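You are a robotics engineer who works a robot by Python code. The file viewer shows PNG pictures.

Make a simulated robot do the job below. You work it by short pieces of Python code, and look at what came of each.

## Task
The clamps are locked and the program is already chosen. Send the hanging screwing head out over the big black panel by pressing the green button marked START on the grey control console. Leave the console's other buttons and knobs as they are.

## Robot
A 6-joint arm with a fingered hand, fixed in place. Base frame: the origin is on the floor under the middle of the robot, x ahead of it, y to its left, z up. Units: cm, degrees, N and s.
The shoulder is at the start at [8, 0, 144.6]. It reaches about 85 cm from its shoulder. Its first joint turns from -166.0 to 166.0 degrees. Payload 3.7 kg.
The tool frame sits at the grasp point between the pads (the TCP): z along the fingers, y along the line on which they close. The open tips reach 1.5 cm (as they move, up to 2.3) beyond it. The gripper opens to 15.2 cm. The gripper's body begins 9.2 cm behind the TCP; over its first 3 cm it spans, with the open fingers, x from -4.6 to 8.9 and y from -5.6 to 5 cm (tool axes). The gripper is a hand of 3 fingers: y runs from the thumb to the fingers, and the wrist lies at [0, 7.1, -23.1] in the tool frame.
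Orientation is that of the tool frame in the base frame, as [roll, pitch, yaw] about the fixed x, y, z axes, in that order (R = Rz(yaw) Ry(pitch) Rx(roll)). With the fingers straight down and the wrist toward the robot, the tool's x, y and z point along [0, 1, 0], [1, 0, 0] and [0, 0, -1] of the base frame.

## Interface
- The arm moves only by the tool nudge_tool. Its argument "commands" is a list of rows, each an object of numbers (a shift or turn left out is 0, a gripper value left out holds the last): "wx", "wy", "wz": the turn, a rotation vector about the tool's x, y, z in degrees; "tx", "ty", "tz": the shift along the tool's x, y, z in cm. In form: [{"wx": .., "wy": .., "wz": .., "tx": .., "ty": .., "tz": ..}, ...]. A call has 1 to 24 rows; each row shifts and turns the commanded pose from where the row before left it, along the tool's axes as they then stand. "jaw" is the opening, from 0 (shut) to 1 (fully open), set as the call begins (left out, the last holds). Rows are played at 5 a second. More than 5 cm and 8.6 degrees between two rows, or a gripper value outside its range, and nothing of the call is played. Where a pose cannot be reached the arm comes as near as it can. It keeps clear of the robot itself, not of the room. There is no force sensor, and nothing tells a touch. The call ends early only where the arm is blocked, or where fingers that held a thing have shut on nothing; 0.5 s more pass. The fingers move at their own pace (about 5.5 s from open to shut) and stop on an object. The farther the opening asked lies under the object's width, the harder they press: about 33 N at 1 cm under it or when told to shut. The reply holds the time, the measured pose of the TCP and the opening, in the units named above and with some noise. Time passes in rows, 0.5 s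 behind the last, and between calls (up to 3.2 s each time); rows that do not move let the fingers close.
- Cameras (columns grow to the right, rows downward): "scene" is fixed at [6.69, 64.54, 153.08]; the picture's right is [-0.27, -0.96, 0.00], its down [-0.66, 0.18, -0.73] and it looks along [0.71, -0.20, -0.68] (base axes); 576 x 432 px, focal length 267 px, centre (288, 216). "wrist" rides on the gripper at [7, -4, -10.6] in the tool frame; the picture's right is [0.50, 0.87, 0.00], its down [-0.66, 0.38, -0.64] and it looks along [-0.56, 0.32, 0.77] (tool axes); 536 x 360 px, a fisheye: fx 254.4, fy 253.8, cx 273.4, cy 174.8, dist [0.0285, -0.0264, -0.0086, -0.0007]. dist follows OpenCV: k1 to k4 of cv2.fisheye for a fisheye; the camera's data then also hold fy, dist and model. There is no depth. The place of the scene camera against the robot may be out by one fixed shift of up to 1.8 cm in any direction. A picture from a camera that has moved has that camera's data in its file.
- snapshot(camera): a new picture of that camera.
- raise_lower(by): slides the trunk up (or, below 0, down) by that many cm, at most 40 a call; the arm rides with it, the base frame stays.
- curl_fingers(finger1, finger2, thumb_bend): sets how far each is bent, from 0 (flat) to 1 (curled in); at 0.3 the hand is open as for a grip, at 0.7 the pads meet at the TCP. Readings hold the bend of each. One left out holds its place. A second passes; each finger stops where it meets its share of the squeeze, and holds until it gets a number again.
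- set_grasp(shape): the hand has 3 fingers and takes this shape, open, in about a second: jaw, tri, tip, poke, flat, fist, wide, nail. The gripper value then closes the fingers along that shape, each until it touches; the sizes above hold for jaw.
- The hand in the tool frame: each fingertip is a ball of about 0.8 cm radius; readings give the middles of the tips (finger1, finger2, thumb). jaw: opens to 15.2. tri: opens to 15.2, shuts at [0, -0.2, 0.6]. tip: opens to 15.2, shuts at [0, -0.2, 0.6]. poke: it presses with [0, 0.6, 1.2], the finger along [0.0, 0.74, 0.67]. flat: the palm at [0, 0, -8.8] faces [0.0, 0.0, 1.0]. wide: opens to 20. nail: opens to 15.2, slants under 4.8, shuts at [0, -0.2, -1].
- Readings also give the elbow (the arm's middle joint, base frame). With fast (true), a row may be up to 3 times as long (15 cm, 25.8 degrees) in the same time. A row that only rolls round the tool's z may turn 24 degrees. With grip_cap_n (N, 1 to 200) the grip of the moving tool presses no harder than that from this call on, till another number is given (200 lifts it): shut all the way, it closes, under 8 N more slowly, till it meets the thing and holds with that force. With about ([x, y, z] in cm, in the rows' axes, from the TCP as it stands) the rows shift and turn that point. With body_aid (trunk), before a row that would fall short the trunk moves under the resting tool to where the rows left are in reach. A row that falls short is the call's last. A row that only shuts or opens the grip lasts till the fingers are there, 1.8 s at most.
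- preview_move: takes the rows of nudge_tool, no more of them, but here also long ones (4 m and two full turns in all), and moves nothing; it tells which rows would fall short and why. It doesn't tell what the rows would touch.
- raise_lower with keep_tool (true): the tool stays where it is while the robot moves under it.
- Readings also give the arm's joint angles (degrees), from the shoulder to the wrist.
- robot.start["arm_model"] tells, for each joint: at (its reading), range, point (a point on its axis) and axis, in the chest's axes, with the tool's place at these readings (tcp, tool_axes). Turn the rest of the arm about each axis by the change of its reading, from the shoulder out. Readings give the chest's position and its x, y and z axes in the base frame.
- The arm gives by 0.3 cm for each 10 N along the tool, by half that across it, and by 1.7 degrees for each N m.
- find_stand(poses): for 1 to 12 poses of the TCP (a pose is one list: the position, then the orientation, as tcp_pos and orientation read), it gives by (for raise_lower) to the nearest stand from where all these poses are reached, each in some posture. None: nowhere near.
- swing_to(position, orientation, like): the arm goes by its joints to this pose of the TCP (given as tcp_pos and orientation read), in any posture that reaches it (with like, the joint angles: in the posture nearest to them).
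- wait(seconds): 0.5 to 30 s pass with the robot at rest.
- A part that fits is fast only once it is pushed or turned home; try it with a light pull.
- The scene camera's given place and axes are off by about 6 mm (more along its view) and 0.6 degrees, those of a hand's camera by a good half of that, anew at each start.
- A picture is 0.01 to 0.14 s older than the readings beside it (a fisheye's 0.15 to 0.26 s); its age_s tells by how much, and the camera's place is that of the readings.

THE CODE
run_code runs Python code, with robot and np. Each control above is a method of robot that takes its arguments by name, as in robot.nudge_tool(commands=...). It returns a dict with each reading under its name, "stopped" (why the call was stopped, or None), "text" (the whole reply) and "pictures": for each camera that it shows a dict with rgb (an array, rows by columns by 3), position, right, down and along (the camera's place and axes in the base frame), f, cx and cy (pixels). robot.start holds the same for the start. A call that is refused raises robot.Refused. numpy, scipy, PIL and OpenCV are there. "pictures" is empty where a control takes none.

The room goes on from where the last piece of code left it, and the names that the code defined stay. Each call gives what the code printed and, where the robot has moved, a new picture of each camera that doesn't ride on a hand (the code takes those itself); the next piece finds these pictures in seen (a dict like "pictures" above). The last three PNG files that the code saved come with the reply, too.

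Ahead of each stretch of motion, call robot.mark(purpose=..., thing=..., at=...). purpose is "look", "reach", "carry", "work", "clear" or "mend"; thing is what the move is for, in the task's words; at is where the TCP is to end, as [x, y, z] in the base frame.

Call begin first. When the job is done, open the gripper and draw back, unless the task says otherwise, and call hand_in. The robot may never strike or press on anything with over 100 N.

Request:
begin()

```text
The code runs in /workdir/runs/start0.
t: 0.0
tcp_pos: [53.21, -7.86, 92.38]
orientation: [180.0, 0.1, 90.0]
finger_gap: 15.19
shape: jaw
bend: [0.3, 0.3, 0.3]
fingertips: [[7.28, 4.21, 0.63], [-7.25, 4.19, 0.57], [-0.03, -8.37, 0.62]]
joint angles: [8.5, 49.8, 0.0, 25.8, -6.0, -115.2, -9.1]
elbow: [35.85, -3.96, 125.0]
trunk travel left (down, up): [-80.7, 3.3]
chest position: [-0.05, 0.01, 144.53]
chest axes: [[1.0, 0.0, 0.0], [0.0, 1.0, 0.0], [0.0, 0.0, 1.0]]
at 0 s; pictures: scene
```

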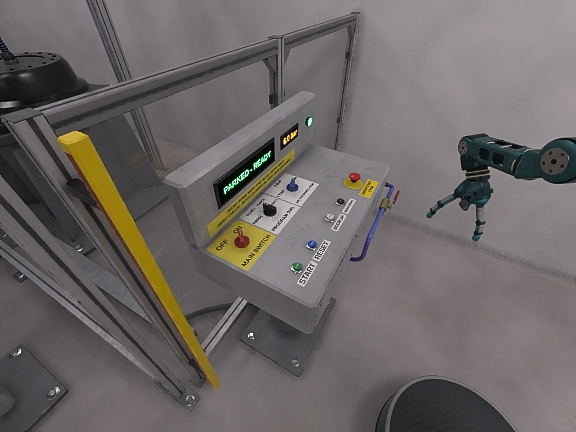

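```python
from PIL import Image
import cv2
print({k:v for k,v in robot.start.items() if k!='pictures'})
s=robot.snapshot(camera='scene'); w=robot.snapshot(camera='wrist')
S0=s['pictures']['scene']; W0=w['pictures']['wrist']
for p in (S0,W0): print({k:v for k,v in p.items() if k!='rgb'})
Image.fromarray(S0['rgb']).crop((150,80,420,350)).resize((1350,1350),Image.LANCZOS).save('s0.png')
Image.fromarray(W0['rgb']).resize((1072,720),Image.LANCZOS).save('w0.png')
```

```text
{'stopped': None, 'text': 't: 0.0\ntcp_pos: [53.21, -7.86, 92.38]\norientation: [180.0, 0.1, 90.0]\nfinger_gap: 15.19\nshape: jaw\nbend: [0.3, 0.3, 0.3]\nfingertips: [[7.28, 4.21, 0.63], [-7.25, 4.19, 0.57], [-0.03, -8.37, 0.62]]\njoint angles: [8.5, 49.8, 0.0, 25.8, -6.0, -115.2, -9.1]\nelbow: [35.85, -3.96, 125.0]\ntrunk travel left (down, up): [-80.7, 3.3]\nchest position: [-0.05, 0.01, 144.53]\nchest axes: [[1.0, 0.0, 0.0], [0.0, 1.0, 0.0], [0.0, 0.0, 1.0]]', 't': 0.0, 'tcp_pos': [53.21, -7.86, 92.38], 'orientation': [180.0, 0.1, 90.0], 'finger_gap': 15.19, 'shape': 'jaw', 'bend': [0.3, 0.3, 0.3], 'fingertips': [[7.28, 4.21, 0.63], [-7.25, 4.19, 0.57], [-0.03, -8.37, 0.62]], 'joint angles': [8.5, 49.8, 0.0, 25.8, -6.0, -115.2, -9.1], 'elbow': [35.85, -3.96, 125.0], 'trunk travel left (down, up)': [-80.7, 3.3], 'chest position': [-0.05, 0.01, 144.53], 'chest axes': [[1.0, 0.0, 0.0], [0.0, 1.0, 0.0], [0.0, 0.0, 1.0]], 'arm_model': {'at': [8.47, 49.77, 0.0, 25.83, -6.0, -115.17, -9.07], 'range': [[-164.0, 164.0], [-66.0, 124.0], [0.0, 0.0], [2.0, 147.0], [-164.0, 164.0], [-115.0, 55.0], [-172.0, 172.0]], 'point': [[7.99, 0.0, 9.83], [7.99, 0.0, 0.01], [15.73, -1.15, -6.61], [36.01, -4.17, -19.36], [43.17, -5.23, -24.84], [60.21, -7.77, -29.27], [55.72, -7.77, -34.63]], 'axis': [[0.0, 0.0, -1.0], [-0.1473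, -0.9891, 0.0], [0.0, 0.0, 0.0], [-0.1473, -0.9891, 0.0], [0.958, -0.1426, -0.2487], [-0.1207, -0.9875, 0.1013], [-0.6427, 0.0, -0.7661]], 'slides': [False, False, False, False, False, False, False], 'tcp': [53.15, -7.77, -52.32], 'tool_axes': [[0.0, 1.0, 0.0], [1.0, 0.0, 0.0001], [0.0001, 0.0, -1.0]]}}
{'position': array([  6.69,  64.54, 153.08]), 'right': array([-0.2667, -0.9638,  0.    ]), 'down': array([-0.6567,  0.1817, -0.7319]), 'along': array([ 0.7054, -0.1952, -0.6814]), 'f': 267.3, 'cx': 288.0, 'cy': 216.0, 'age_s': 0.127}
{'position': array([ 49.24,  -0.78, 102.89]), 'right': array([0.8665, 0.4992, 0.0021]), 'down': array([ 0.3811, -0.6642,  0.6431]), 'along': array([ 0.3224, -0.5565, -0.7657]), 'f': 254.4, 'cx': 273.4, 'cy': 174.8, 'fy': 253.8, 'dist': array([ 0.0285, -0.0264, -0.0086, -0.0007]), 'model': 'fisheye', 'age_s': 0.23}
at 0 s; pictures: s0.png, w0.png
```

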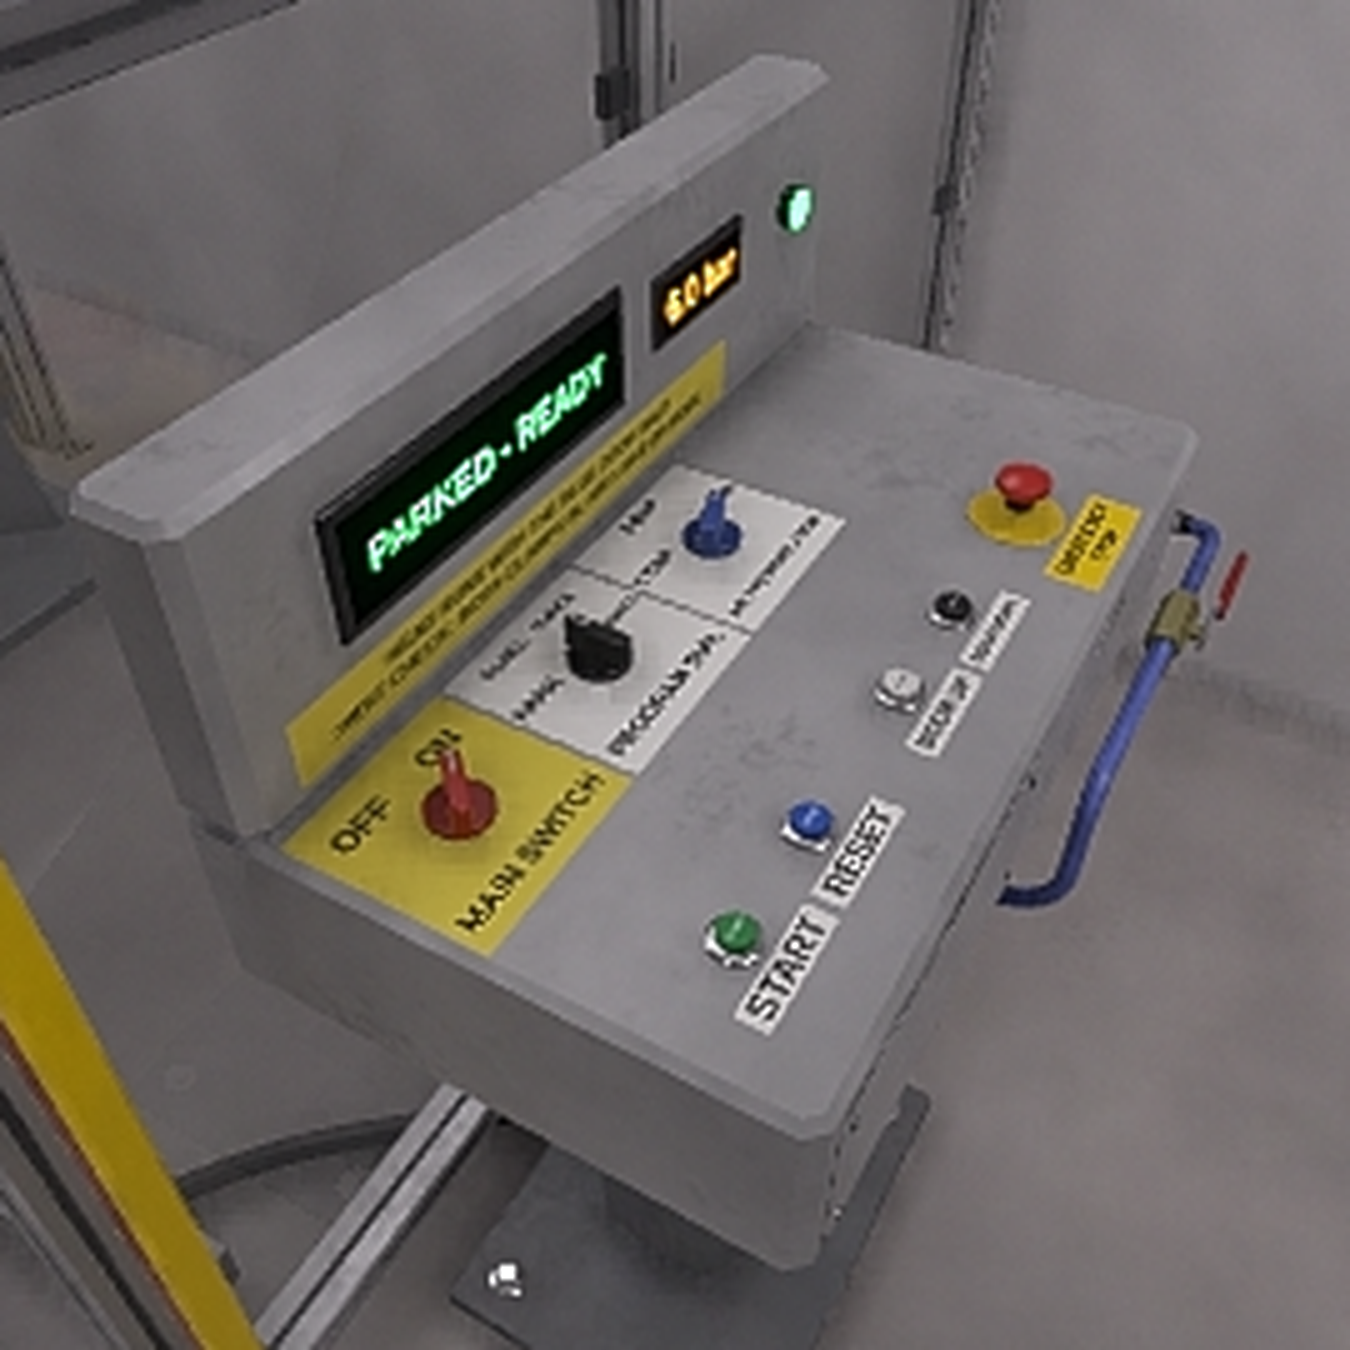

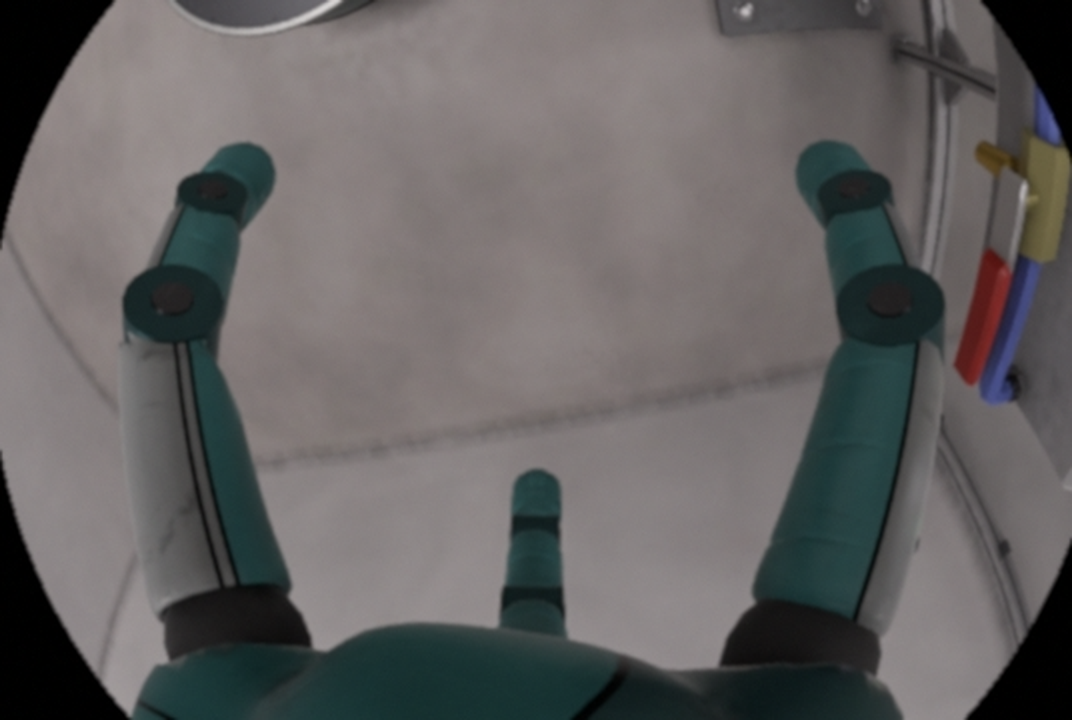

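```python
def avg(cam,n=10):
    ps=[robot.snapshot(camera=cam)['pictures'][cam] for _ in range(n)]
    p=dict(ps[-1]); p['rgb']=np.clip(np.mean([q['rgb'].astype(float) for q in ps],0),0,255).astype(np.uint8)
    for k in ('position','right','down','along'): p[k]=np.mean([q[k] for q in ps],0)
    return p
def zoom(p,box,k,name,grid=10):
    from PIL import ImageDraw
    im=Image.fromarray(p['rgb']).crop(box).resize(((box[2]-box[0])*k,(box[3]-box[1])*k),Image.BICUBIC)
    d=ImageDraw.Draw(im)
    if grid:
        for u in range((box[0]//grid+1)*grid,box[2],grid):
            x=(u-box[0]+.5)*k; d.line([x,0,x,10],fill='yellow'); d.text((x+2,10),str(u),fill='yellow')
        for v in range((box[1]//grid+1)*grid,box[3],grid):
            y=(v-box[1]+.5)*k; d.line([0,y,10,y],fill='yellow'); d.text((12,y-5),str(v),fill='yellow')
    im.save(name)
S0=avg('scene'); W0=avg('wrist')
zoom(S0,(320,150,420,280),9,'a.png')
zoom(W0,(450,30,536,230),6,'b.png')
zoom(S0,(180,190,350,390),6,'c.png')
```

```text
at 0 s; pictures: a.png, b.png, c.png
```

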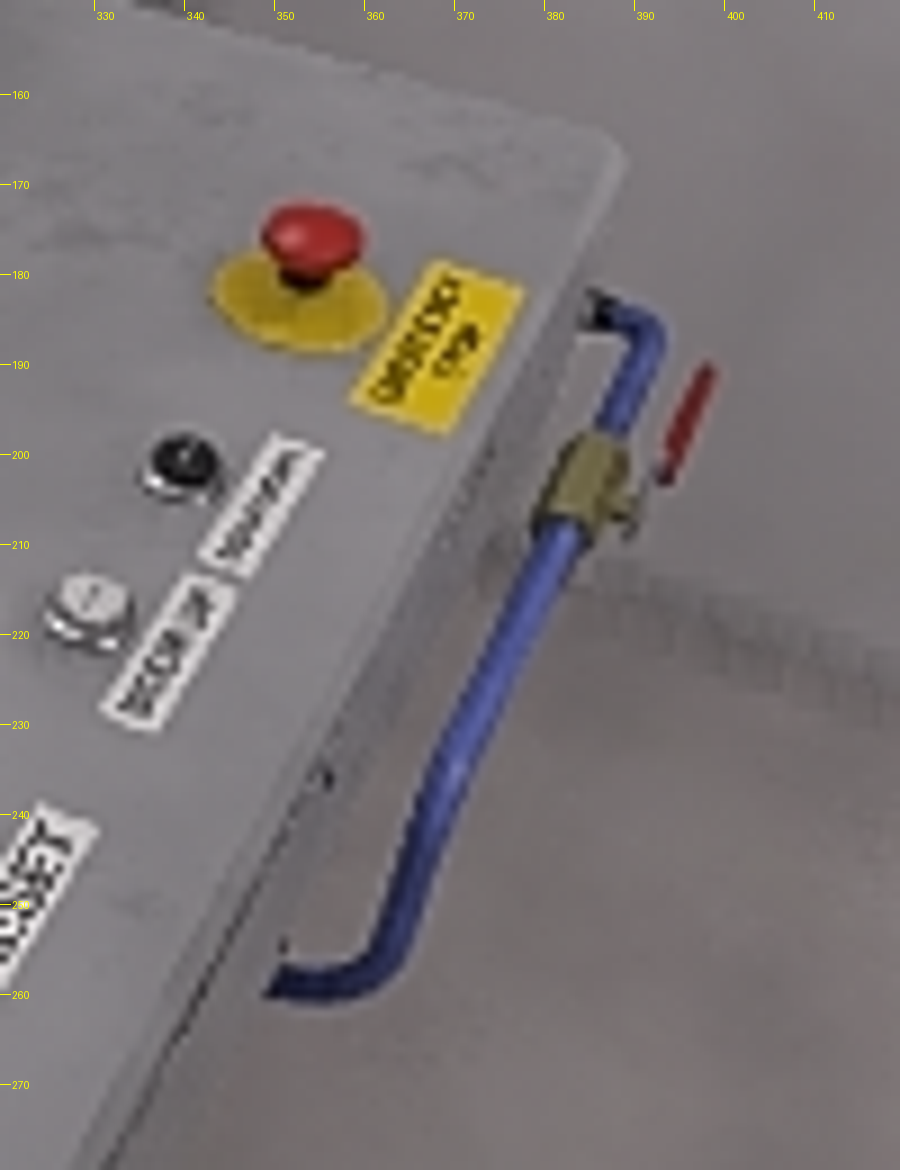

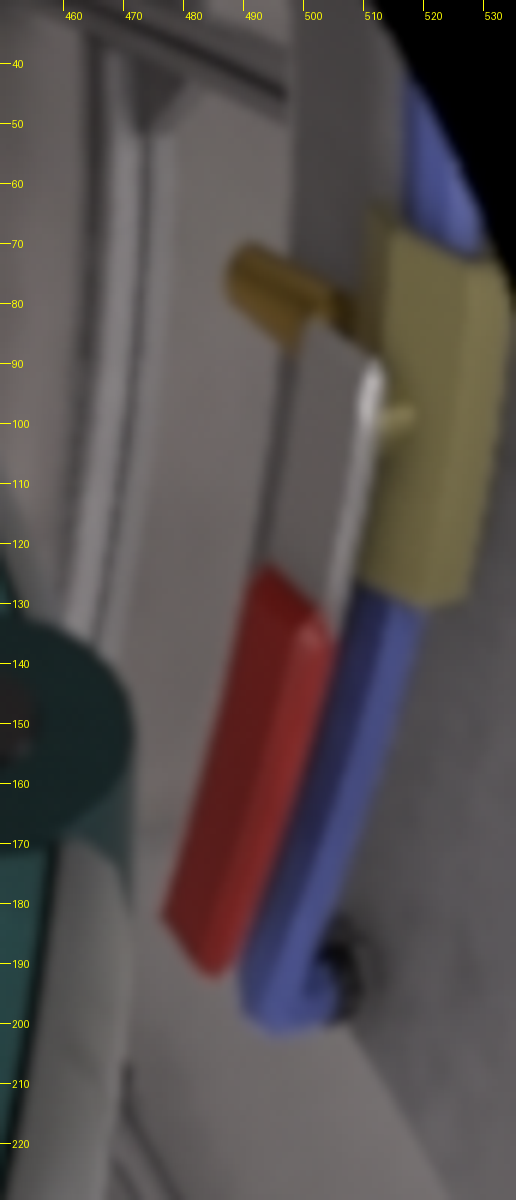

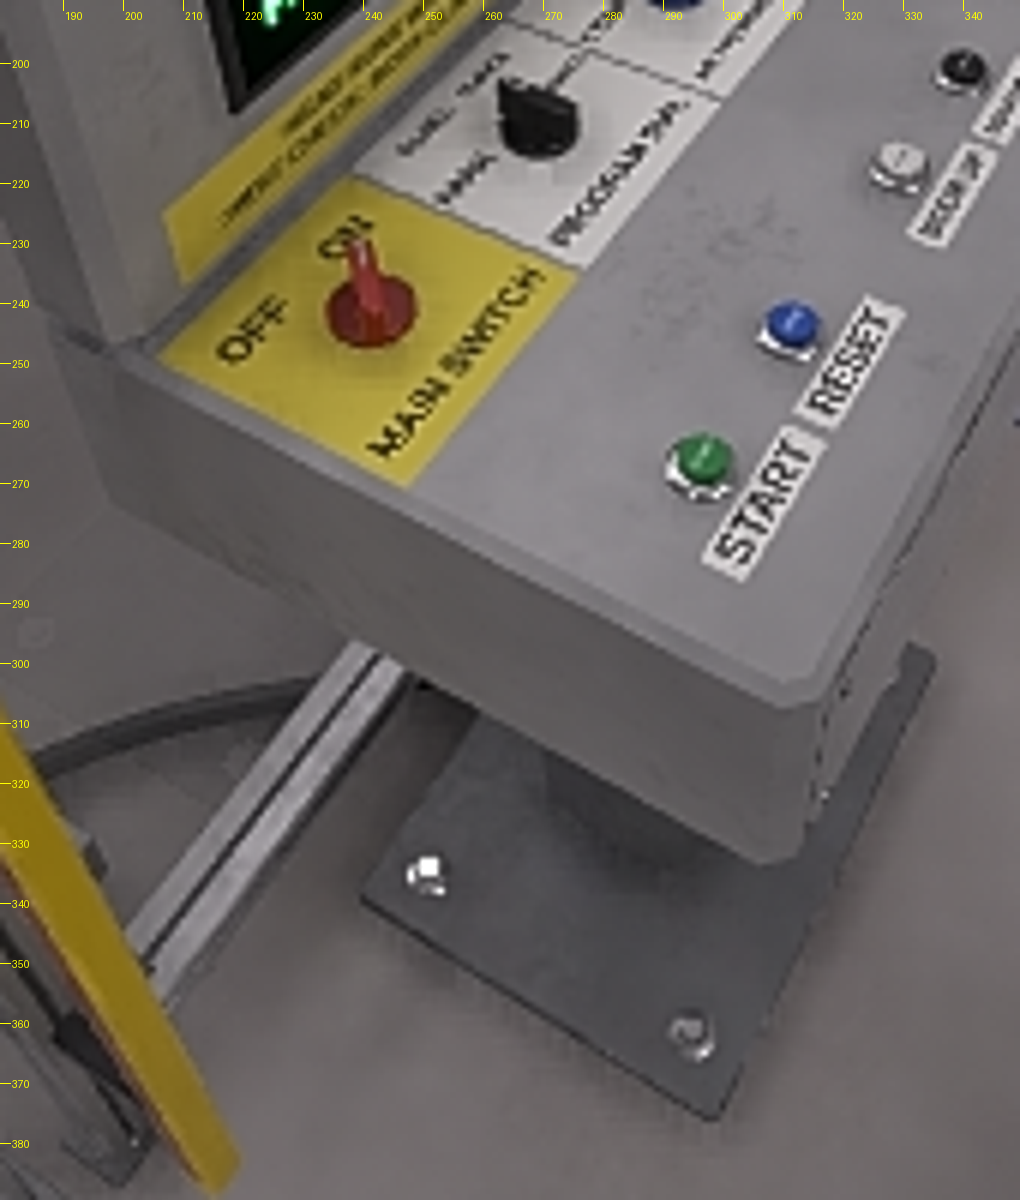

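```python
def ray(p,u,v):
    if p.get('model')=='fisheye':
        K=np.array([[p['f'],0,p['cx']],[0,p['fy'],p['cy']],[0,0,1.]])
        x,y=cv2.fisheye.undistortPoints(np.array([[[u,v]]],float),K,np.array(p['dist'],float))[0,0]
    else: x,y=(u-p['cx'])/p['f'],(v-p['cy'])/p['f']
    d=x*np.array(p['right'])+y*np.array(p['down'])+np.array(p['along'])
    return np.array(p['position'],float),d/np.linalg.norm(d)
def proj(p,X):
    d=np.array(X,float)-p['position']; c=np.array([d@p['right'],d@p['down'],d@p['along']])
    if p.get('model')=='fisheye':
        r=np.hypot(c[0],c[1]); th=np.arctan2(r,c[2]); k=p['dist']
        td=th*(1+k[0]*th**2+k[1]*th**4+k[2]*th**6+k[3]*th**8)
        return np.array([p['cx']+p['f']*td*c[0]/r,p['cy']+p['fy']*td*c[1]/r])
    return np.array([p['cx']+p['f']*c[0]/c[2],p['cy']+p['f']*c[1]/c[2]])
def tri(*rs):
    A=np.zeros((3,3));b=np.zeros(3)
    for o,d in rs:
        M=np.eye(3)-np.outer(d,d);A+=M;b+=M@o
    X=np.linalg.solve(A,b)
    return X,[np.linalg.norm(np.cross(X-o,d)) for o,d in rs]
def onz(p,u,v,z):
    o,d=ray(p,u,v); return o+d*(z-o[2])/d[2]
np.set_printoptions(precision=2,suppress=True)
for n,a,b in [('handle end',(398.3,190),(485,190)),('handle start',(393.7,202),(502,134)),('hose end',(386,184),(504,191)),('valve',(384,204),(521,99)),('bolt',(295,362),(371.5,5))]:
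    print(n,tri(ray(S0,*a),ray(W0,*b)))
pts={'start':(296.6,266),'reset':(311.5,243.3),'yFL':(247,271),'yBL':(205.3,249),'yBR':(238,218.5),'yFR':(276.5,234.3),'wFR':(319,184),'wBR':(285.5,172.5),'cFL':(312,304),'cFR':(388,164.5),'cBR':(311.5,144),'estop':(352.7,182.7)}
for z in (95,100,105):
    print(z)
    for n,q in pts.items(): print(' ',n,onz(S0,*q,z))
for q in [(239.5,339),(299,376),(335.5,299)]: print(onz(S0,*q,1))
for q in [(361,17),(440,13)]: print(onz(W0,*q,1))
from scipy.spatial.transform import Rotation as Rot
R0=Rot.from_euler('xyz',robot.start['orientation'],degrees=True).as_matrix()
for f in robot.start['fingertips']:
    X=np.array(robot.start['tcp_pos'])+R0@f; print(X,proj(S0,X),proj(W0,X))
zoom(S0,(410,160,510,260),9,'a.png')
```

```text
handle end (array([78.74, -2.18, 86.55]), [np.float64(0.1324112956293672), np.float64(0.1324112956293312)])
handle start (array([72.97,  3.42, 86.36]), [np.float64(0.3489540490781231), np.float64(0.3489540490781271)])
hose end (array([84.6 , -0.21, 85.77]), [np.float64(0.09140636450188346), np.float64(0.09140636450186485)])
valve (array([72.6 ,  7.88, 86.24]), [np.float64(0.03145598274621804), np.float64(0.03145598274619983)])
bolt (array([ 99.56,  35.64, -96.97]), [np.float64(13.645734864032539), np.float64(13.645734864032544)])
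95
  start [47.43 50.9  95.  ]
  reset [53.92 44.46 95.  ]
  yFL [49.36 63.84 95.  ]
  yBL [59.88 73.98 95.  ]
  yBR [69.91 63.42 95.  ]
  yFR [60.04 53.32 95.  ]
  wFR [80.35 32.39 95.  ]
  wBR [90.85 42.25 95.  ]
  cFL [35.99 50.57 95.  ]
  cFR [85.38  1.04 95.  ]
  cBR [109.7  25.1  95. ]
  estop [77.8  20.15 95.  ]
100
  start [ 43.92  52.07 100.  ]
  reset [ 49.85  46.19 100.  ]
  yFL [ 45.68  63.9  100.  ]
  yBL [ 55.31  73.17 100.  ]
  yBR [ 64.47  63.52 100.  ]
  yFR [ 55.45  54.29 100.  ]
  wFR [ 74.01  35.15 100.  ]
  wBR [ 83.6   44.17 100.  ]
  cFL [ 33.46  51.77 100.  ]
  cFR [ 78.61   6.51 100.  ]
  cBR [100.83  28.49 100.  ]
  estop [ 71.68  23.97 100.  ]
105
  start [ 40.41  53.25 105.  ]
  reset [ 45.79  47.92 105.  ]
  yFL [ 42.01  63.96 105.  ]
  yBL [ 50.73  72.35 105.  ]
  yBR [ 59.02  63.62 105.  ]
  yFR [ 50.85  55.25 105.  ]
  wFR [ 67.67  37.92 105.  ]
  wBR [ 76.36  46.09 105.  ]
  cFL [ 30.94  52.97 105.  ]
  cFR [ 71.83  11.98 105.  ]
  cBR [ 91.96  31.89 105.  ]
  estop [ 65.56  27.79 105.  ]
[74.14 73.99  1.  ]
[47.63 47.41  1.  ]
[82.69 12.65  1.  ]
[81.67 11.11  1.  ]
[108.52  37.7    1.  ]
[57.42 -0.58 91.74] [433.75 215.26] [415.65  91.86]
[ 57.4  -15.11  91.82] [469.66 207.56] [272.01 246.31]
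[44.84 -7.89 91.76] [480.44 237.51] [127.39  93.71]
at 0 s; pictures: a.png
```

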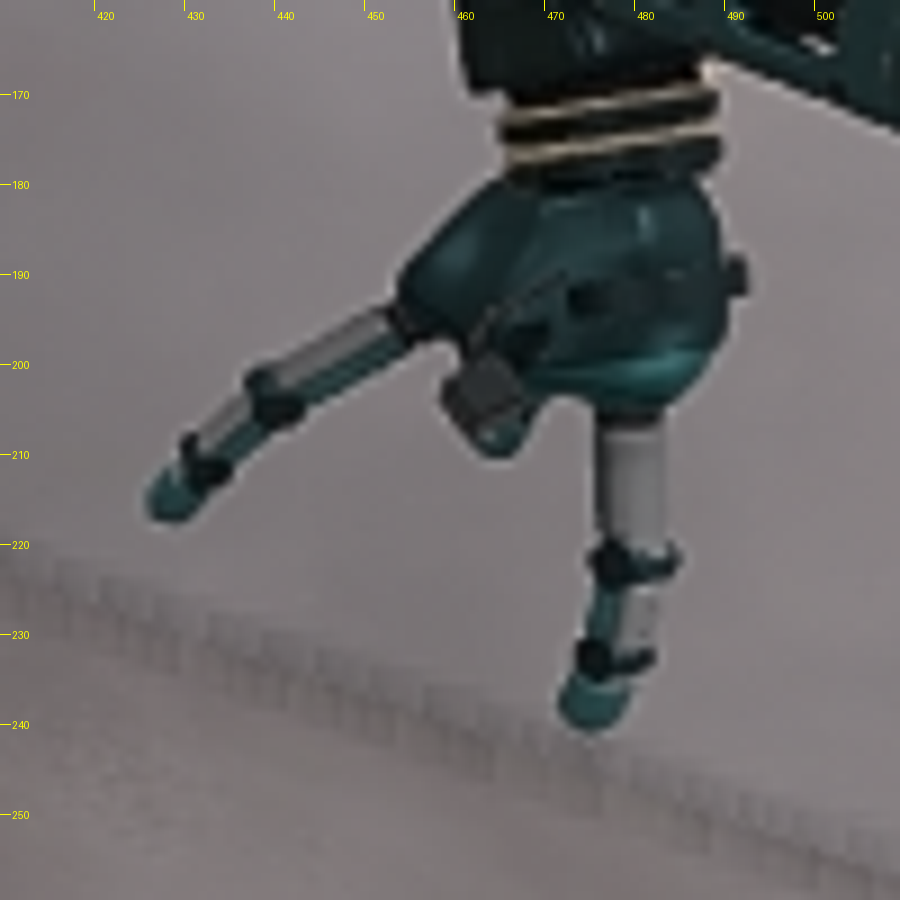

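```python
from scipy.optimize import least_squares
AM=robot.start['arm_model']; chest=np.array(robot.start['chest position'])
def fk(q,full=False):
    R=np.eye(3);t=np.zeros(3);P=[]
    for i in range(7):
        a=np.array(AM['axis'][i]);p=np.array(AM['point'][i])
        P.append(R@p+t+chest)
        if np.linalg.norm(a)<.5: continue
        Ri=Rot.from_rotvec(a/np.linalg.norm(a)*np.radians(q[i]-AM['at'][i])).as_matrix()
        t=t+R@(p-Ri@p);R=R@Ri
    X=R@np.array(AM['tcp'])+t+chest; Rt=R@np.array(AM['tool_axes']).T
    return (X,Rt,P) if full else (X,Rt)
idx=[0,1,3,4,5,6]
def ik(X,Rt,q0):
    lo=np.array([AM['range'][i][0] for i in idx]);hi=np.array([AM['range'][i][1] for i in idx])
    def f(x):
        q=np.zeros(7);q[idx]=x;a,b=fk(q)
        return np.r_[a-X,20*Rot.from_matrix(b.T@Rt).as_rotvec()]
    r=least_squares(f,np.clip(np.array(q0)[idx],lo+.01,hi-.01),bounds=(lo,hi));q=np.zeros(7);q[idx]=r.x
    return q,np.linalg.norm(r.fun)
def ori(az,tilt):
    h=np.array([np.cos(np.radians(az)),np.sin(np.radians(az)),0]);d=np.array([0,0,-1.]);t=np.radians(tilt)
    y=h*np.cos(t)+d*np.sin(t);z=-h*np.sin(t)+d*np.cos(t)
    return np.c_[np.cross(y,z),y,z]
B=np.array([46,49.6,96.5]);q0=np.array(robot.start['joint angles'])
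for az in (-45,-60,-75,-90,-105):
  for tilt in (20,30,40):
    R=ori(az,tilt)
    print(az,tilt,round(np.degrees(Rot.from_matrix(R0.T@R).magnitude())),[ (ik(B+[0,0,h],R,[-50,50,0,50,0,-60,100])[0].round(),round(ik(B+[0,0,h],R,[-50,50,0,50,0,-60,100])[1],2)) for h in (0,9)])
print(onz(S0,215,387,0),onz(S0,190,403,0),[onz(S0,72,138,z) for z in (110,120,130)],[onz(S0,215,387,z) for z in (10,20,30)])
zoom(S0,(195,135,315,245),10,'a.png')
```

```text
-45 20 49 [(array([-40.,  58.,   0.,  14.,  60., -75.,  68.]), np.float64(5.3)), (array([-40.,  66.,   0.,  14.,  59., -83.,  76.]), np.float64(3.03))]
-45 30 54 [(array([-38.,  56.,   0.,  14.,  68., -77.,  64.]), np.float64(6.28)), (array([-37.,  64.,   0.,  14.,  68., -86.,  72.]), np.float64(3.84))]
-45 40 60 [(array([-35.,  54.,   0.,  14.,  76., -80.,  61.]), np.float64(7.49)), (array([-34.,  61.,   0.,  14.,  76., -88.,  69.]), np.float64(4.85))]
-60 20 63 [(array([-40.,  57.,   0.,  14.,  64., -66.,  75.]), np.float64(3.11)), (array([-39.,  65.,   0.,  14.,  62., -75.,  84.]), np.float64(0.7))]
-60 30 66 [(array([-37.,  55.,   0.,  14.,  74., -69.,  69.]), np.float64(3.71)), (array([-36.,  63.,   0.,  14.,  72., -77.,  78.]), np.float64(1.07))]
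-60 40 71 [(array([-35.,  52.,   0.,  14.,  83., -72.,  64.]), np.float64(4.64)), (array([-34.,  60.,   0.,  14.,  81., -80.,  73.]), np.float64(1.77))]
-75 20 77 [(array([-41.,  56.,   0.,  14.,  67., -57.,  83.]), np.float64(0.92)), (array([-40.,  50.,   0.,  46.,  56., -72., 109.]), np.float64(0.0))]
-75 30 80 [(array([-38.,  53.,   0.,  14.,  79., -60.,  73.]), np.float64(1.11)), (array([-37.,  47.,   0.,  47.,  67., -70., 102.]), np.float64(0.0))]
-75 40 84 [(array([-36.,  50.,   0.,  14.,  90., -64.,  64.]), np.float64(1.78)), (array([-35.,  45.,   0.,  43.,  80., -70.,  92.]), np.float64(0.0))]
-90 20 92 [(array([-43.,  44.,   0.,  39.,  56., -50., 108.]), np.float64(0.0)), (array([-43.,  42.,   0.,  62.,  45., -64., 127.]), np.float64(0.0))]
-90 30 94 [(array([-40.,  39.,   0.,  42.,  71., -50.,  96.]), np.float64(0.0)), (array([-40.,  37.,   0.,  66.,  57., -59., 120.]), np.float64(0.0))]
-90 40 97 [(array([-38.,  38.,   0.,  37.,  89., -51.,  79.]), np.float64(0.0)), (array([-38.,  33.,   0.,  66.,  71., -56., 108.]), np.float64(0.0))]
-105 20 106 [(array([-46.,  37.,   0.,  53.,  40., -41., 132.]), np.float64(0.0)), (array([-46.,  37.,   0.,  72.,  30., -56., 147.]), np.float64(0.0))]
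-105 30 108 [(array([-44.,  31.,   0.,  57.,  56., -35., 118.]), np.float64(0.0)), (array([-44.,  31.,   0.,  77.,  40., -49., 139.]), np.float64(0.0))]
-105 40 110 [(array([-42.,  27.,   0.,  56.,  81., -32.,  94.]), np.float64(0.0)), (array([-42.,  26.,   0.,  78.,  55., -40., 127.]), np.float64(0.0))]
[54.38 89.07  0.  ] [ 50.78 101.13   0.  ] [array([109.14, 113.4 , 110.  ]), array([ 85.36, 102.06, 120.  ]), array([ 61.58,  90.72, 130.  ])] [array([51.26, 87.47, 10.  ]), array([48.15, 85.87, 20.  ]), array([45.03, 84.27, 30.  ])]
at 0 s; pictures: a.png
```

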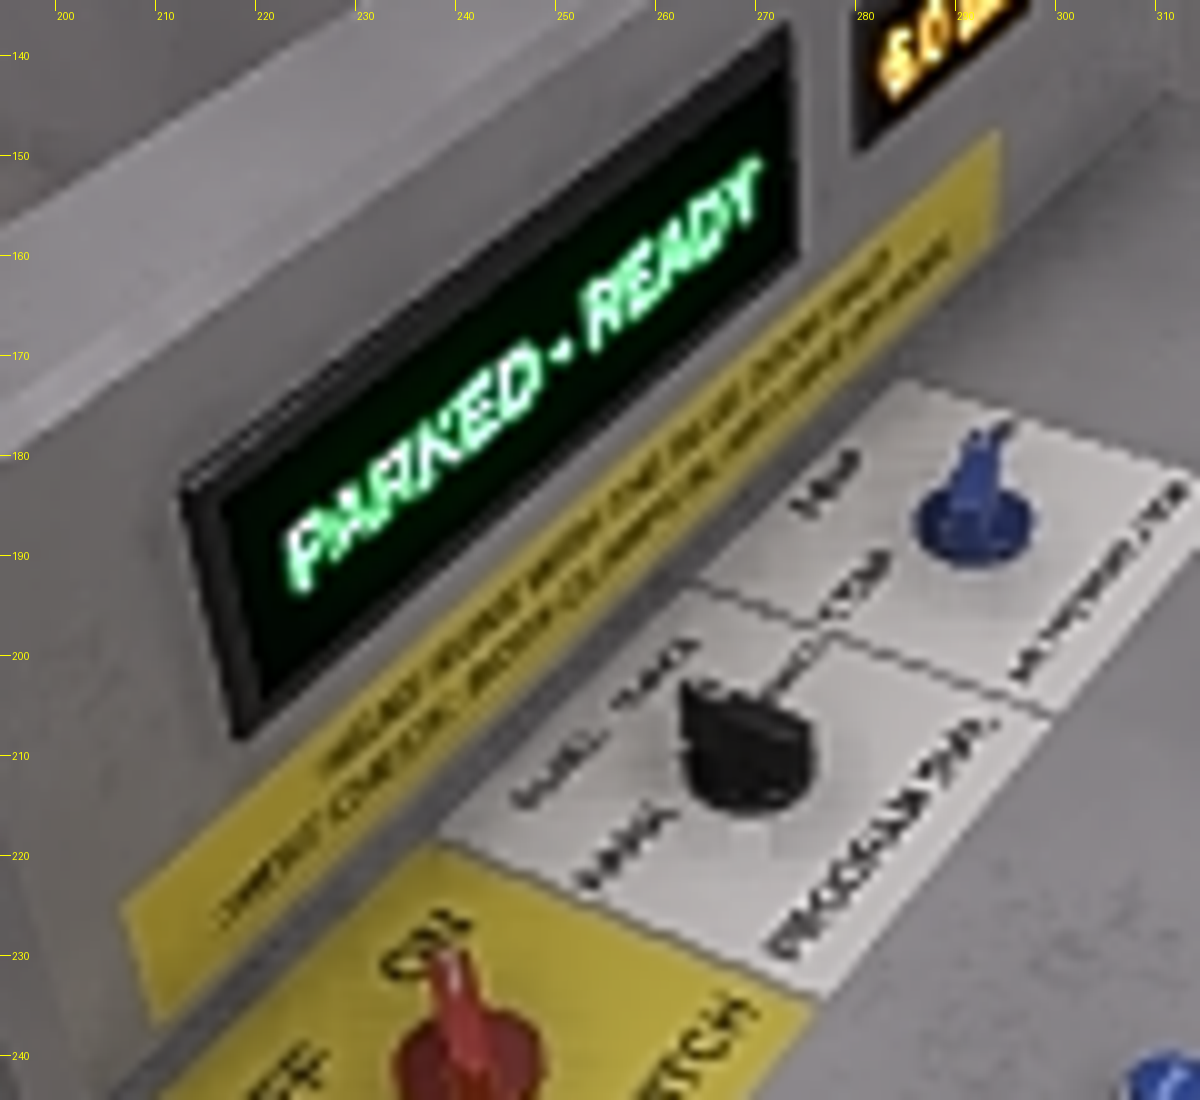

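```python
robot.mark(purpose='reach',thing='green START button',at=[46,49.6,106])
r=robot.set_grasp(shape='poke');print(r['text'])
W1=avg('wrist',4);S1=avg('scene',4)
zoom(W1,(0,0,536,360),2,'w.png',50);zoom(S1,(410,160,510,260),9,'a.png')
def pose(r): return np.array(r['tcp_pos']),Rot.from_euler('xyz',r['orientation'],degrees=True).as_matrix()
r=robot.snapshot(camera='wrist');print(r['text'])
```

```text
t: 1.6
tcp_pos: [53.22, -7.85, 92.39]
orientation: [180.0, 0.1, 90.0]
finger_gap: 0.01
shape: poke
bend: [0.77, 0.77, 0.94]
fingertips: [[1.77, 1.01, -3.18], [-1.68, 0.93, -3.15], [-0.04, 0.39, 0.42]]
joint angles: [8.5, 49.8, 0.0, 25.9, -6.0, -115.2, -9.1]
elbow: [35.85, -3.96, 125.0]
trunk travel left (down, up): [-80.7, 3.3]
chest position: [-0.05, 0.01, 144.53]
chest axes: [[1.0, 0.0, 0.0], [0.0, 1.0, 0.0], [0.0, 0.0, 1.0]]
taken
at 2 s; pictures: scene, w.png, a.png
```

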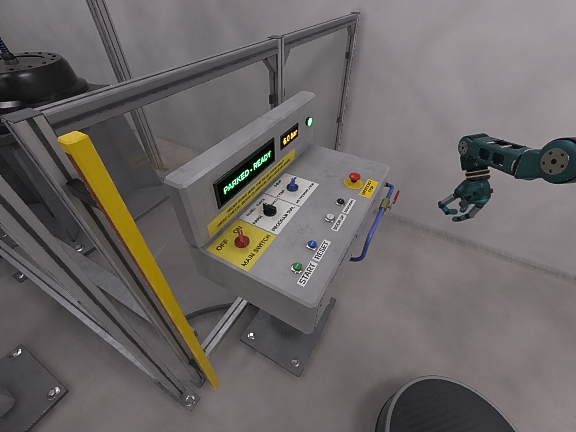

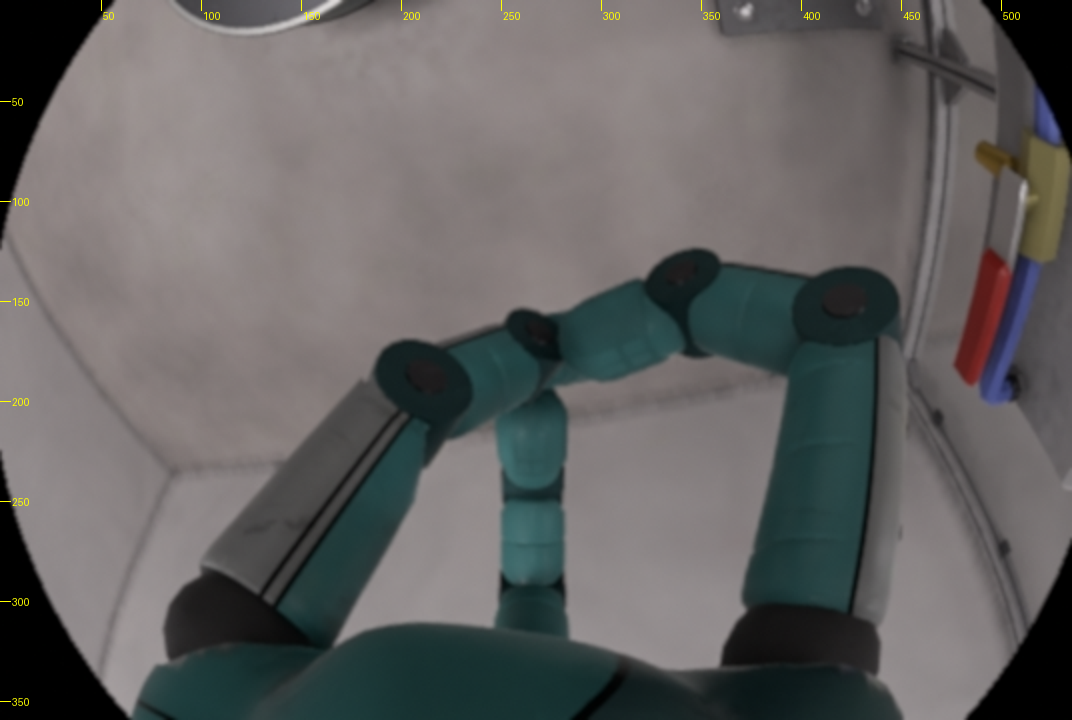

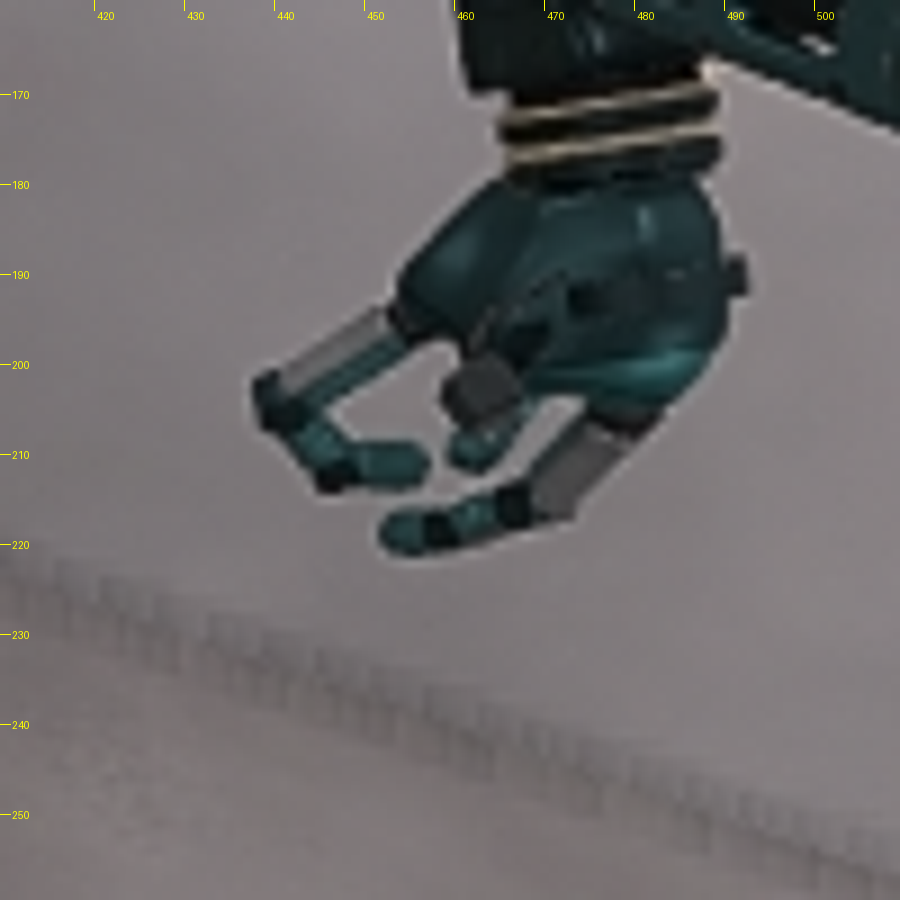

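```python
def rows_from(P,R,poses):
    rows=[]
    for Pn,Rn in poses:
        t=R.T@(Pn-P);w=np.degrees(Rot.from_matrix(R.T@Rn).as_rotvec())
        rows.append(dict(tx=float(t[0]),ty=float(t[1]),tz=float(t[2]),wx=float(w[0]),wy=float(w[1]),wz=float(w[2])));P,R=Pn,Rn
    return rows
TIP=np.array([-0.02,0.39,0.42])
P0=np.array([53.22,-7.85,92.39]);RP=ori(-90,20)
H=B+[0,0,8.5]-RP@TIP
c1=P0+[-4,12,11];c2=H+[-1,-16,6]
rv=Rot.from_matrix(R0.T@RP).as_rotvec()
N=22;poses=[];q=q0
for i in range(1,N+1):
    s=i/N;s=3*s*s-2*s**3
    P=(1-s)**3*P0+3*(1-s)**2*s*c1+3*(1-s)*s*s*c2+s**3*H
    R=R0@Rot.from_rotvec(rv*s).as_matrix();poses.append((P,R))
    q,e=ik(P,R,q);print(P,round(P[0]+P[1]),q.round(),round(e,2),fk(q,True)[2][3],fk(q,True)[2][5])
rows=rows_from(P0,R0,poses)
print(max(np.linalg.norm([x['tx'],x['ty'],x['tz']]) for x in rows),max(np.linalg.norm([x['wx'],x['wy'],x['wz']]) for x in rows))
print(robot.preview_move(commands=rows)['text'])
```

```text
[53.15 -7.63 92.59] 46 [   8.   51.    0.   24.   -6. -115.   -8.] 0.13 [ 36.32  -4.17 125.7 ] [ 60.42  -7.72 115.54]
[52.94 -6.98 93.15] 46 [   8.   52.    0.   21.   -4. -115.   -6.] 0.45 [ 36.85  -4.07 126.5 ] [ 60.77  -7.44 115.87]
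[52.61 -5.89 94.04] 47 [   7.   55.    0.   17.   -2. -115.   -3.] 0.92 [ 37.62  -3.84 127.74] [ 61.26  -6.91 116.42]
[52.17 -4.33 95.19] 48 [   6.   62.    0.    2.    2. -109.    1.] 1.28 [ 39.6   -3.57 131.79] [ 61.51  -6.04 117.28]
[51.64 -2.27 96.55] 49 [   5.   63.    0.    2.    6. -111.    6.] 1.92 [ 39.87  -2.85 132.28] [ 62.05  -4.83 118.12]
[51.04  0.3  98.06] 51 [   3.   64.    0.    2.   11. -114.   12.] 2.66 [ 40.13  -1.86 132.8 ] [ 62.6   -3.17 119.01]
[50.39  3.37 99.64] 54 [   1.   65.    0.    2.   17. -115.   20.] 3.46 [ 40.34  -0.53 133.25] [ 63.03  -0.9  119.76]
[ 49.71   6.91 101.23] 57 [  -2.   66.    0.    2.   24. -115.   29.] 4.32 [ 40.48   1.16 133.7 ] [ 63.35   1.98 120.54]
[ 49.02  10.84 102.75] 60 [  -5.   67.    0.    2.   31. -115.   38.] 5.02 [ 40.55   3.04 134.3 ] [ 63.57   5.19 121.54]
[ 48.36  15.07 104.13] 63 [  -9.   68.    0.    2.   38. -114.   47.] 5.62 [ 40.49   5.06 134.92] [ 63.57   8.64 122.61]
[ 47.74  19.49 105.33] 67 [ -13.   69.    0.    2.   44. -111.   56.] 6.1 [ 40.2    7.37 135.45] [ 63.16  12.61 123.51]
[ 47.2   23.96 106.3 ] 71 [ -17.   70.    0.    2.   49. -106.   64.] 6.39 [ 39.71   9.73 135.95] [ 62.39  16.68 124.38]
[ 46.74  28.35 106.99] 75 [ -21.   70.    0.    2.   53. -100.   71.] 6.47 [ 39.03  12.03 136.4 ] [ 61.3   20.65 125.14]
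[ 46.38  32.54 107.41] 79 [-25.  71.   0.   2.  56. -93.  77.] 6.35 [ 38.21  14.17 136.74] [ 59.93  24.35 125.73]
[ 46.12  36.42 107.56] 83 [-29.  71.   0.   2.  58. -85.  83.] 6.08 [ 37.29  16.09 136.95] [ 58.39  27.66 126.08]
[ 45.96  39.88 107.47] 86 [-32.  71.   0.   2.  59. -78.  87.] 5.69 [ 36.34  17.74 137.01] [ 56.76  30.5  126.19]
[ 45.88  42.87 107.19] 89 [-35.  71.   0.   2.  60. -71.  91.] 5.22 [ 35.41  19.12 136.93] [ 55.15  32.86 126.05]
[ 45.87  45.35 106.78] 91 [-37.  71.   0.   2.  61. -65.  94.] 4.73 [ 34.56  20.22 136.74] [ 53.66  34.74 125.73]
[ 45.91  47.29 106.33] 93 [-39.  71.   0.   2.  61. -59.  96.] 4.26 [ 33.83  21.06 136.5 ] [ 52.38  36.15 125.32]
[ 45.96  48.68 105.92] 95 [-40.  70.   0.   2.  62. -55.  97.] 3.87 [ 33.27  21.64 136.27] [ 51.38  37.13 124.92]
[ 46.    49.53 105.63] 96 [-41.  70.   0.   2.  62. -53.  98.] 3.61 [ 32.9   21.99 136.09] [ 50.74  37.71 124.62]
[ 46.02  49.82 105.53] 96 [-42.  70.   0.   2.  63. -52.  98.] 3.51 [ 32.78  22.11 136.03] [ 50.52  37.9  124.51]
4.617631977633033 6.238114748960002
would fall short: row 2, 3, 4, 5, 6, 7, 8, 9, 10, 11, 12, 13, 14, 15, 16, 17, 18, 19, 20, 22 (row 2: joint 5 at its end (1 is at the shoulder); short by 1.0 cm and 2.0 degrees; another posture of the arm reaches the last pose; with body_aid the robot looks for a place from which the rows are in reach)
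fingertips at the last pose, as now bent (base frame): [[47.6, 47.9, 108.2], [44.2, 47.9, 108.2], [45.9, 49.7, 104.9]]
at 2 s; pictures: scene
```

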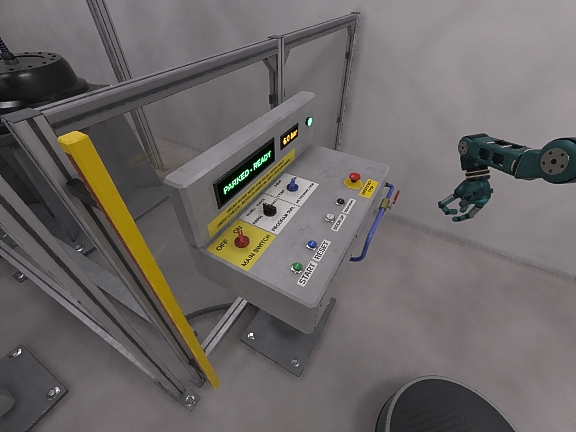

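```python
qH,e=ik(H,RP,[-43,42,0,62,45,-64,127]);print(qH,e)
qa=np.array(AM['at']);off=P0-fk(qa)[0];print(off)
N=24;poses=[]
for i in range(1,N+1):
    s=i/N;s=3*s*s-2*s**3
    q=qa+(qH-qa)*s
    P,R,J=fk(q,True);P=P+off*(1-s);R=Rot.from_matrix(R).as_matrix();poses.append((P,R))
    print(P,round(P[0]+P[1]),q.round(),R[:,2],P+R@[7,-4,-10.6])
rows=rows_from(P0,R0,poses)
print(max(np.linalg.norm([x['tx'],x['ty'],x['tz']]) for x in rows),max(np.linalg.norm([x['wx'],x['wy'],x['wz']]) for x in rows))
print(robot.preview_move(commands=rows)['text'])
```

```text
[-42.81  42.59   0.    61.55  45.31 -63.35 127.25] 4.525001657675331e-14
[ 0.12 -0.09  0.18]
[53.44 -7.68 92.38] 46 [   8.   50.    0.   26.   -6. -115.   -8.] [ 0.01 -0.   -1.  ] [ 49.4   -0.61 102.92]
[54.08 -7.16 92.36] 47 [   7.   50.    0.   27.   -5. -114.   -6.] [ 0.03 -0.02 -1.  ] [ 49.92   0.09 102.72]
[55.06 -6.31 92.36] 49 [   6.   49.    0.   27.   -4. -113.   -3.] [ 0.06 -0.03 -1.  ] [ 50.74   1.23 102.45]
[56.31 -5.11 92.41] 51 [   5.   49.    0.   28.   -2. -111.    1.] [ 0.11 -0.06 -0.99] [ 51.83   2.79 102.15]
[57.74 -3.55 92.54] 54 [   3.   49.    0.   30.   -0. -109.    6.] [ 0.16 -0.08 -0.98] [ 53.14   4.74 101.89]
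[59.24 -1.62 92.79] 58 [   0.   49.    0.   31.    2. -107.   12.] [ 0.21 -0.11 -0.97] [ 54.6    7.08 101.75]
[60.69  0.69 93.16] 61 [  -2.   48.    0.   33.    5. -105.   19.] [ 0.26 -0.13 -0.96] [ 56.14   9.76 101.78]
[61.98  3.35 93.65] 65 [  -5.   48.    0.   35.    7. -102.   26.] [ 0.31 -0.15 -0.94] [ 57.66  12.75 102.04]
[63.    6.36 94.25] 69 [ -8.  47.   0.  37.  10. -99.  34.] [ 0.35 -0.16 -0.92] [ 59.07  15.98 102.57]
[63.67  9.67 94.92] 73 [-11.  47.   0.  39.  13. -96.  42.] [ 0.38 -0.17 -0.91] [ 60.27  19.38 103.37]
[63.92 13.25 95.64] 77 [-14.  47.   0.  41.  16. -92.  51.] [ 0.4  -0.16 -0.9 ] [ 61.19  22.88 104.42]
[63.73 17.03 96.38] 81 [-17.  46.   0.  44.  20. -89.  59.] [ 0.4  -0.15 -0.9 ] [ 61.77  26.37 105.68]
[63.07 20.96 97.15] 84 [-20.  46.   0.  46.  23. -86.  68.] [ 0.39 -0.13 -0.91] [ 61.97  29.77 107.07]
[61.98 24.94 97.93] 87 [-24.  45.   0.  48.  26. -83.  76.] [ 0.37 -0.09 -0.92] [ 61.79  33.02 108.52]
[60.5  28.91 98.75] 89 [-27.  45.   0.  50.  29. -80.  84.] [ 0.34 -0.05 -0.94] [ 61.27  36.06 109.96]
[58.7  32.76 99.61] 91 [-30.  44.   0.  52.  32. -77.  92.] [ 0.31  0.   -0.95] [ 60.45  38.84 111.33]
[ 56.66  36.4  100.53] 93 [-32.  44.   0.  54.  35. -74.  99.] [ 0.26  0.06 -0.96] [ 59.4   41.34 112.59]
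[ 54.51  39.73 101.48] 94 [-35.  44.   0.  56.  37. -71. 106.] [ 0.21  0.12 -0.97] [ 58.21  43.54 113.7 ]
[ 52.36  42.68 102.45] 95 [-37.  43.   0.  58.  40. -69. 112.] [ 0.16  0.18 -0.97] [ 56.96  45.44 114.65]
[ 50.35  45.17 103.39] 96 [-39.  43.   0.  59.  42. -67. 117.] [ 0.11  0.24 -0.97] [ 55.74  47.02 115.43]
[ 48.59  47.16 104.24] 96 [-41.  43.   0.  60.  43. -66. 121.] [ 0.06  0.28 -0.96] [ 54.66  48.28 116.04]
[ 47.22  48.62 104.92] 96 [-42.  43.   0.  61.  44. -64. 125.] [ 0.03  0.31 -0.95] [ 53.79  49.19 116.49]
[ 46.33  49.52 105.37] 96 [-43.  43.   0.  61.  45. -64. 127.] [ 0.01  0.33 -0.94] [ 53.22  49.76 116.76]
[ 46.02  49.82 105.53] 96 [-43.  43.   0.  62.  45. -63. 127.] [ 0.    0.34 -0.94] [ 53.02  49.96 116.86]
4.339399544850627 7.17370213334136
every row is in reach
fingertips at the last pose, as now bent (base frame): [[47.6, 47.8, 108.2], [44.2, 47.8, 108.2], [45.9, 49.7, 104.9]]
at 2 s; pictures: scene
```

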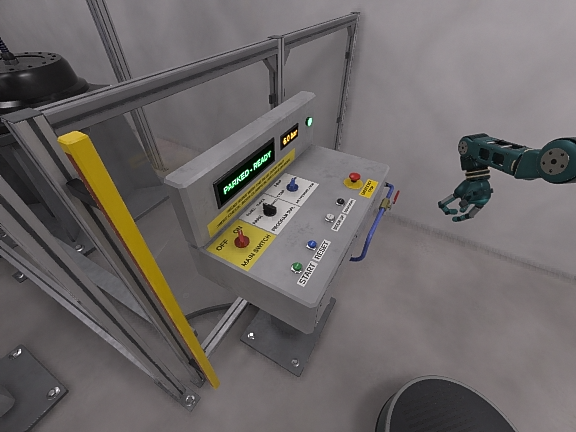

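```python
c1=P0+[1,16,4];c2=H+[2,-24,3]
poses=[];q=qa
for i in range(1,N+1):
    s=i/N;s=3*s*s-2*s**3
    R=Rot.from_matrix(fk(qa+(qH-qa)*s)[1]).as_matrix()
    P=(1-s)**3*P0+3*(1-s)**2*s*c1+3*(1-s)*s*s*c2+s**3*H
    poses.append((P,R));q,e=ik(P-off*(1-s),R,q)
    print(P,round(P[0]+P[1]),q.round(),round(e,2))
rows=rows_from(P0,R0,poses)
print(max(np.linalg.norm([x['tx'],x['ty'],x['tz']]) for x in rows),max(np.linalg.norm([x['wx'],x['wy'],x['wz']]) for x in rows))
print(robot.preview_move(commands=rows)['text'])
```

```text
[53.23 -7.61 92.45] 46 [   8.   50.    0.   26.   -6. -115.   -8.] 0.16
[53.27 -6.9  92.64] 46 [   7.   50.    0.   26.   -5. -115.   -6.] 0.58
[53.31 -5.78 92.95] 48 [   6.   49.    0.   27.   -4. -115.   -3.] 1.23
[53.33 -4.27 93.4 ] 49 [   4.   49.    0.   29.   -2. -115.    2.] 2.08
[53.3  -2.4  94.01] 51 [   2.   47.    0.   32.    0. -115.    8.] 3.05
[53.2  -0.21 94.77] 53 [  -1.   45.    0.   38.    3. -115.   16.] 4.05
[53.02  2.27 95.69] 55 [  -5.   28.    0.   71.    6. -115.   25.] 4.5
[52.74  5.01 96.74] 58 [  -9.   23.    0.   82.    9. -115.   35.] 4.09
[52.37  7.99 97.89] 60 [ -13.   21.    0.   88.   12. -115.   45.] 3.42
[51.9  11.16 99.12] 63 [ -17.   21.    0.   92.   15. -115.   55.] 2.56
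[ 51.35  14.51 100.37] 66 [ -20.   22.    0.   95.   18. -115.   66.] 1.52
[ 50.74  17.99 101.58] 69 [ -24.   24.    0.   97.   22. -115.   76.] 0.3
[ 50.1   21.56 102.72] 72 [ -27.   25.    0.   97.   24. -112.   86.] 0.0
[ 49.45  25.18 103.73] 75 [ -31.   26.    0.   97.   25. -107.   95.] 0.0
[ 48.82  28.79 104.57] 78 [ -33.   28.    0.   96.   27. -102.  103.] 0.0
[ 48.22  32.35 105.21] 81 [-36.  30.   0.  93.  29. -96. 110.] 0.0
[ 47.69  35.78 105.66] 83 [-38.  31.   0.  90.  31. -91. 116.] 0.0
[ 47.22  39.02 105.91] 86 [-39.  33.   0.  86.  33. -85. 121.] 0.0
[ 46.84  41.98 106.  ] 89 [-40.  35.   0.  81.  35. -80. 124.] 0.0
[ 46.53  44.59 105.95] 91 [-41.  37.   0.  76.  38. -74. 126.] 0.0
[ 46.3   46.76 105.83] 93 [-42.  39.   0.  71.  40. -70. 127.] 0.0
[ 46.14  48.41 105.69] 95 [-42.  41.   0.  66.  43. -66. 128.] 0.0
[ 46.05  49.46 105.57] 96 [-43.  42.   0.  63.  45. -64. 127.] 0.0
[ 46.02  49.82 105.53] 96 [-43.  43.   0.  62.  45. -63. 127.] 0.0
3.8130281536588924 7.17370213334136
would fall short: row 2, 3, 4, 5, 6, 7, 8, 9, 10, 11, 12, 13, 14, 15, 16, 17, 18, 19, 20, 22 (row 2: joint 5 at its end (1 is at the shoulder); short by 0.8 cm and 2.0 degrees; another posture of the arm reaches the last pose; with body_aid the robot looks for a place from which the rows are in reach)
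fingertips at the last pose, as now bent (base frame): [[47.6, 47.8, 108.2], [44.2, 47.8, 108.2], [45.9, 49.7, 104.9]]
at 2 s; pictures: scene
```

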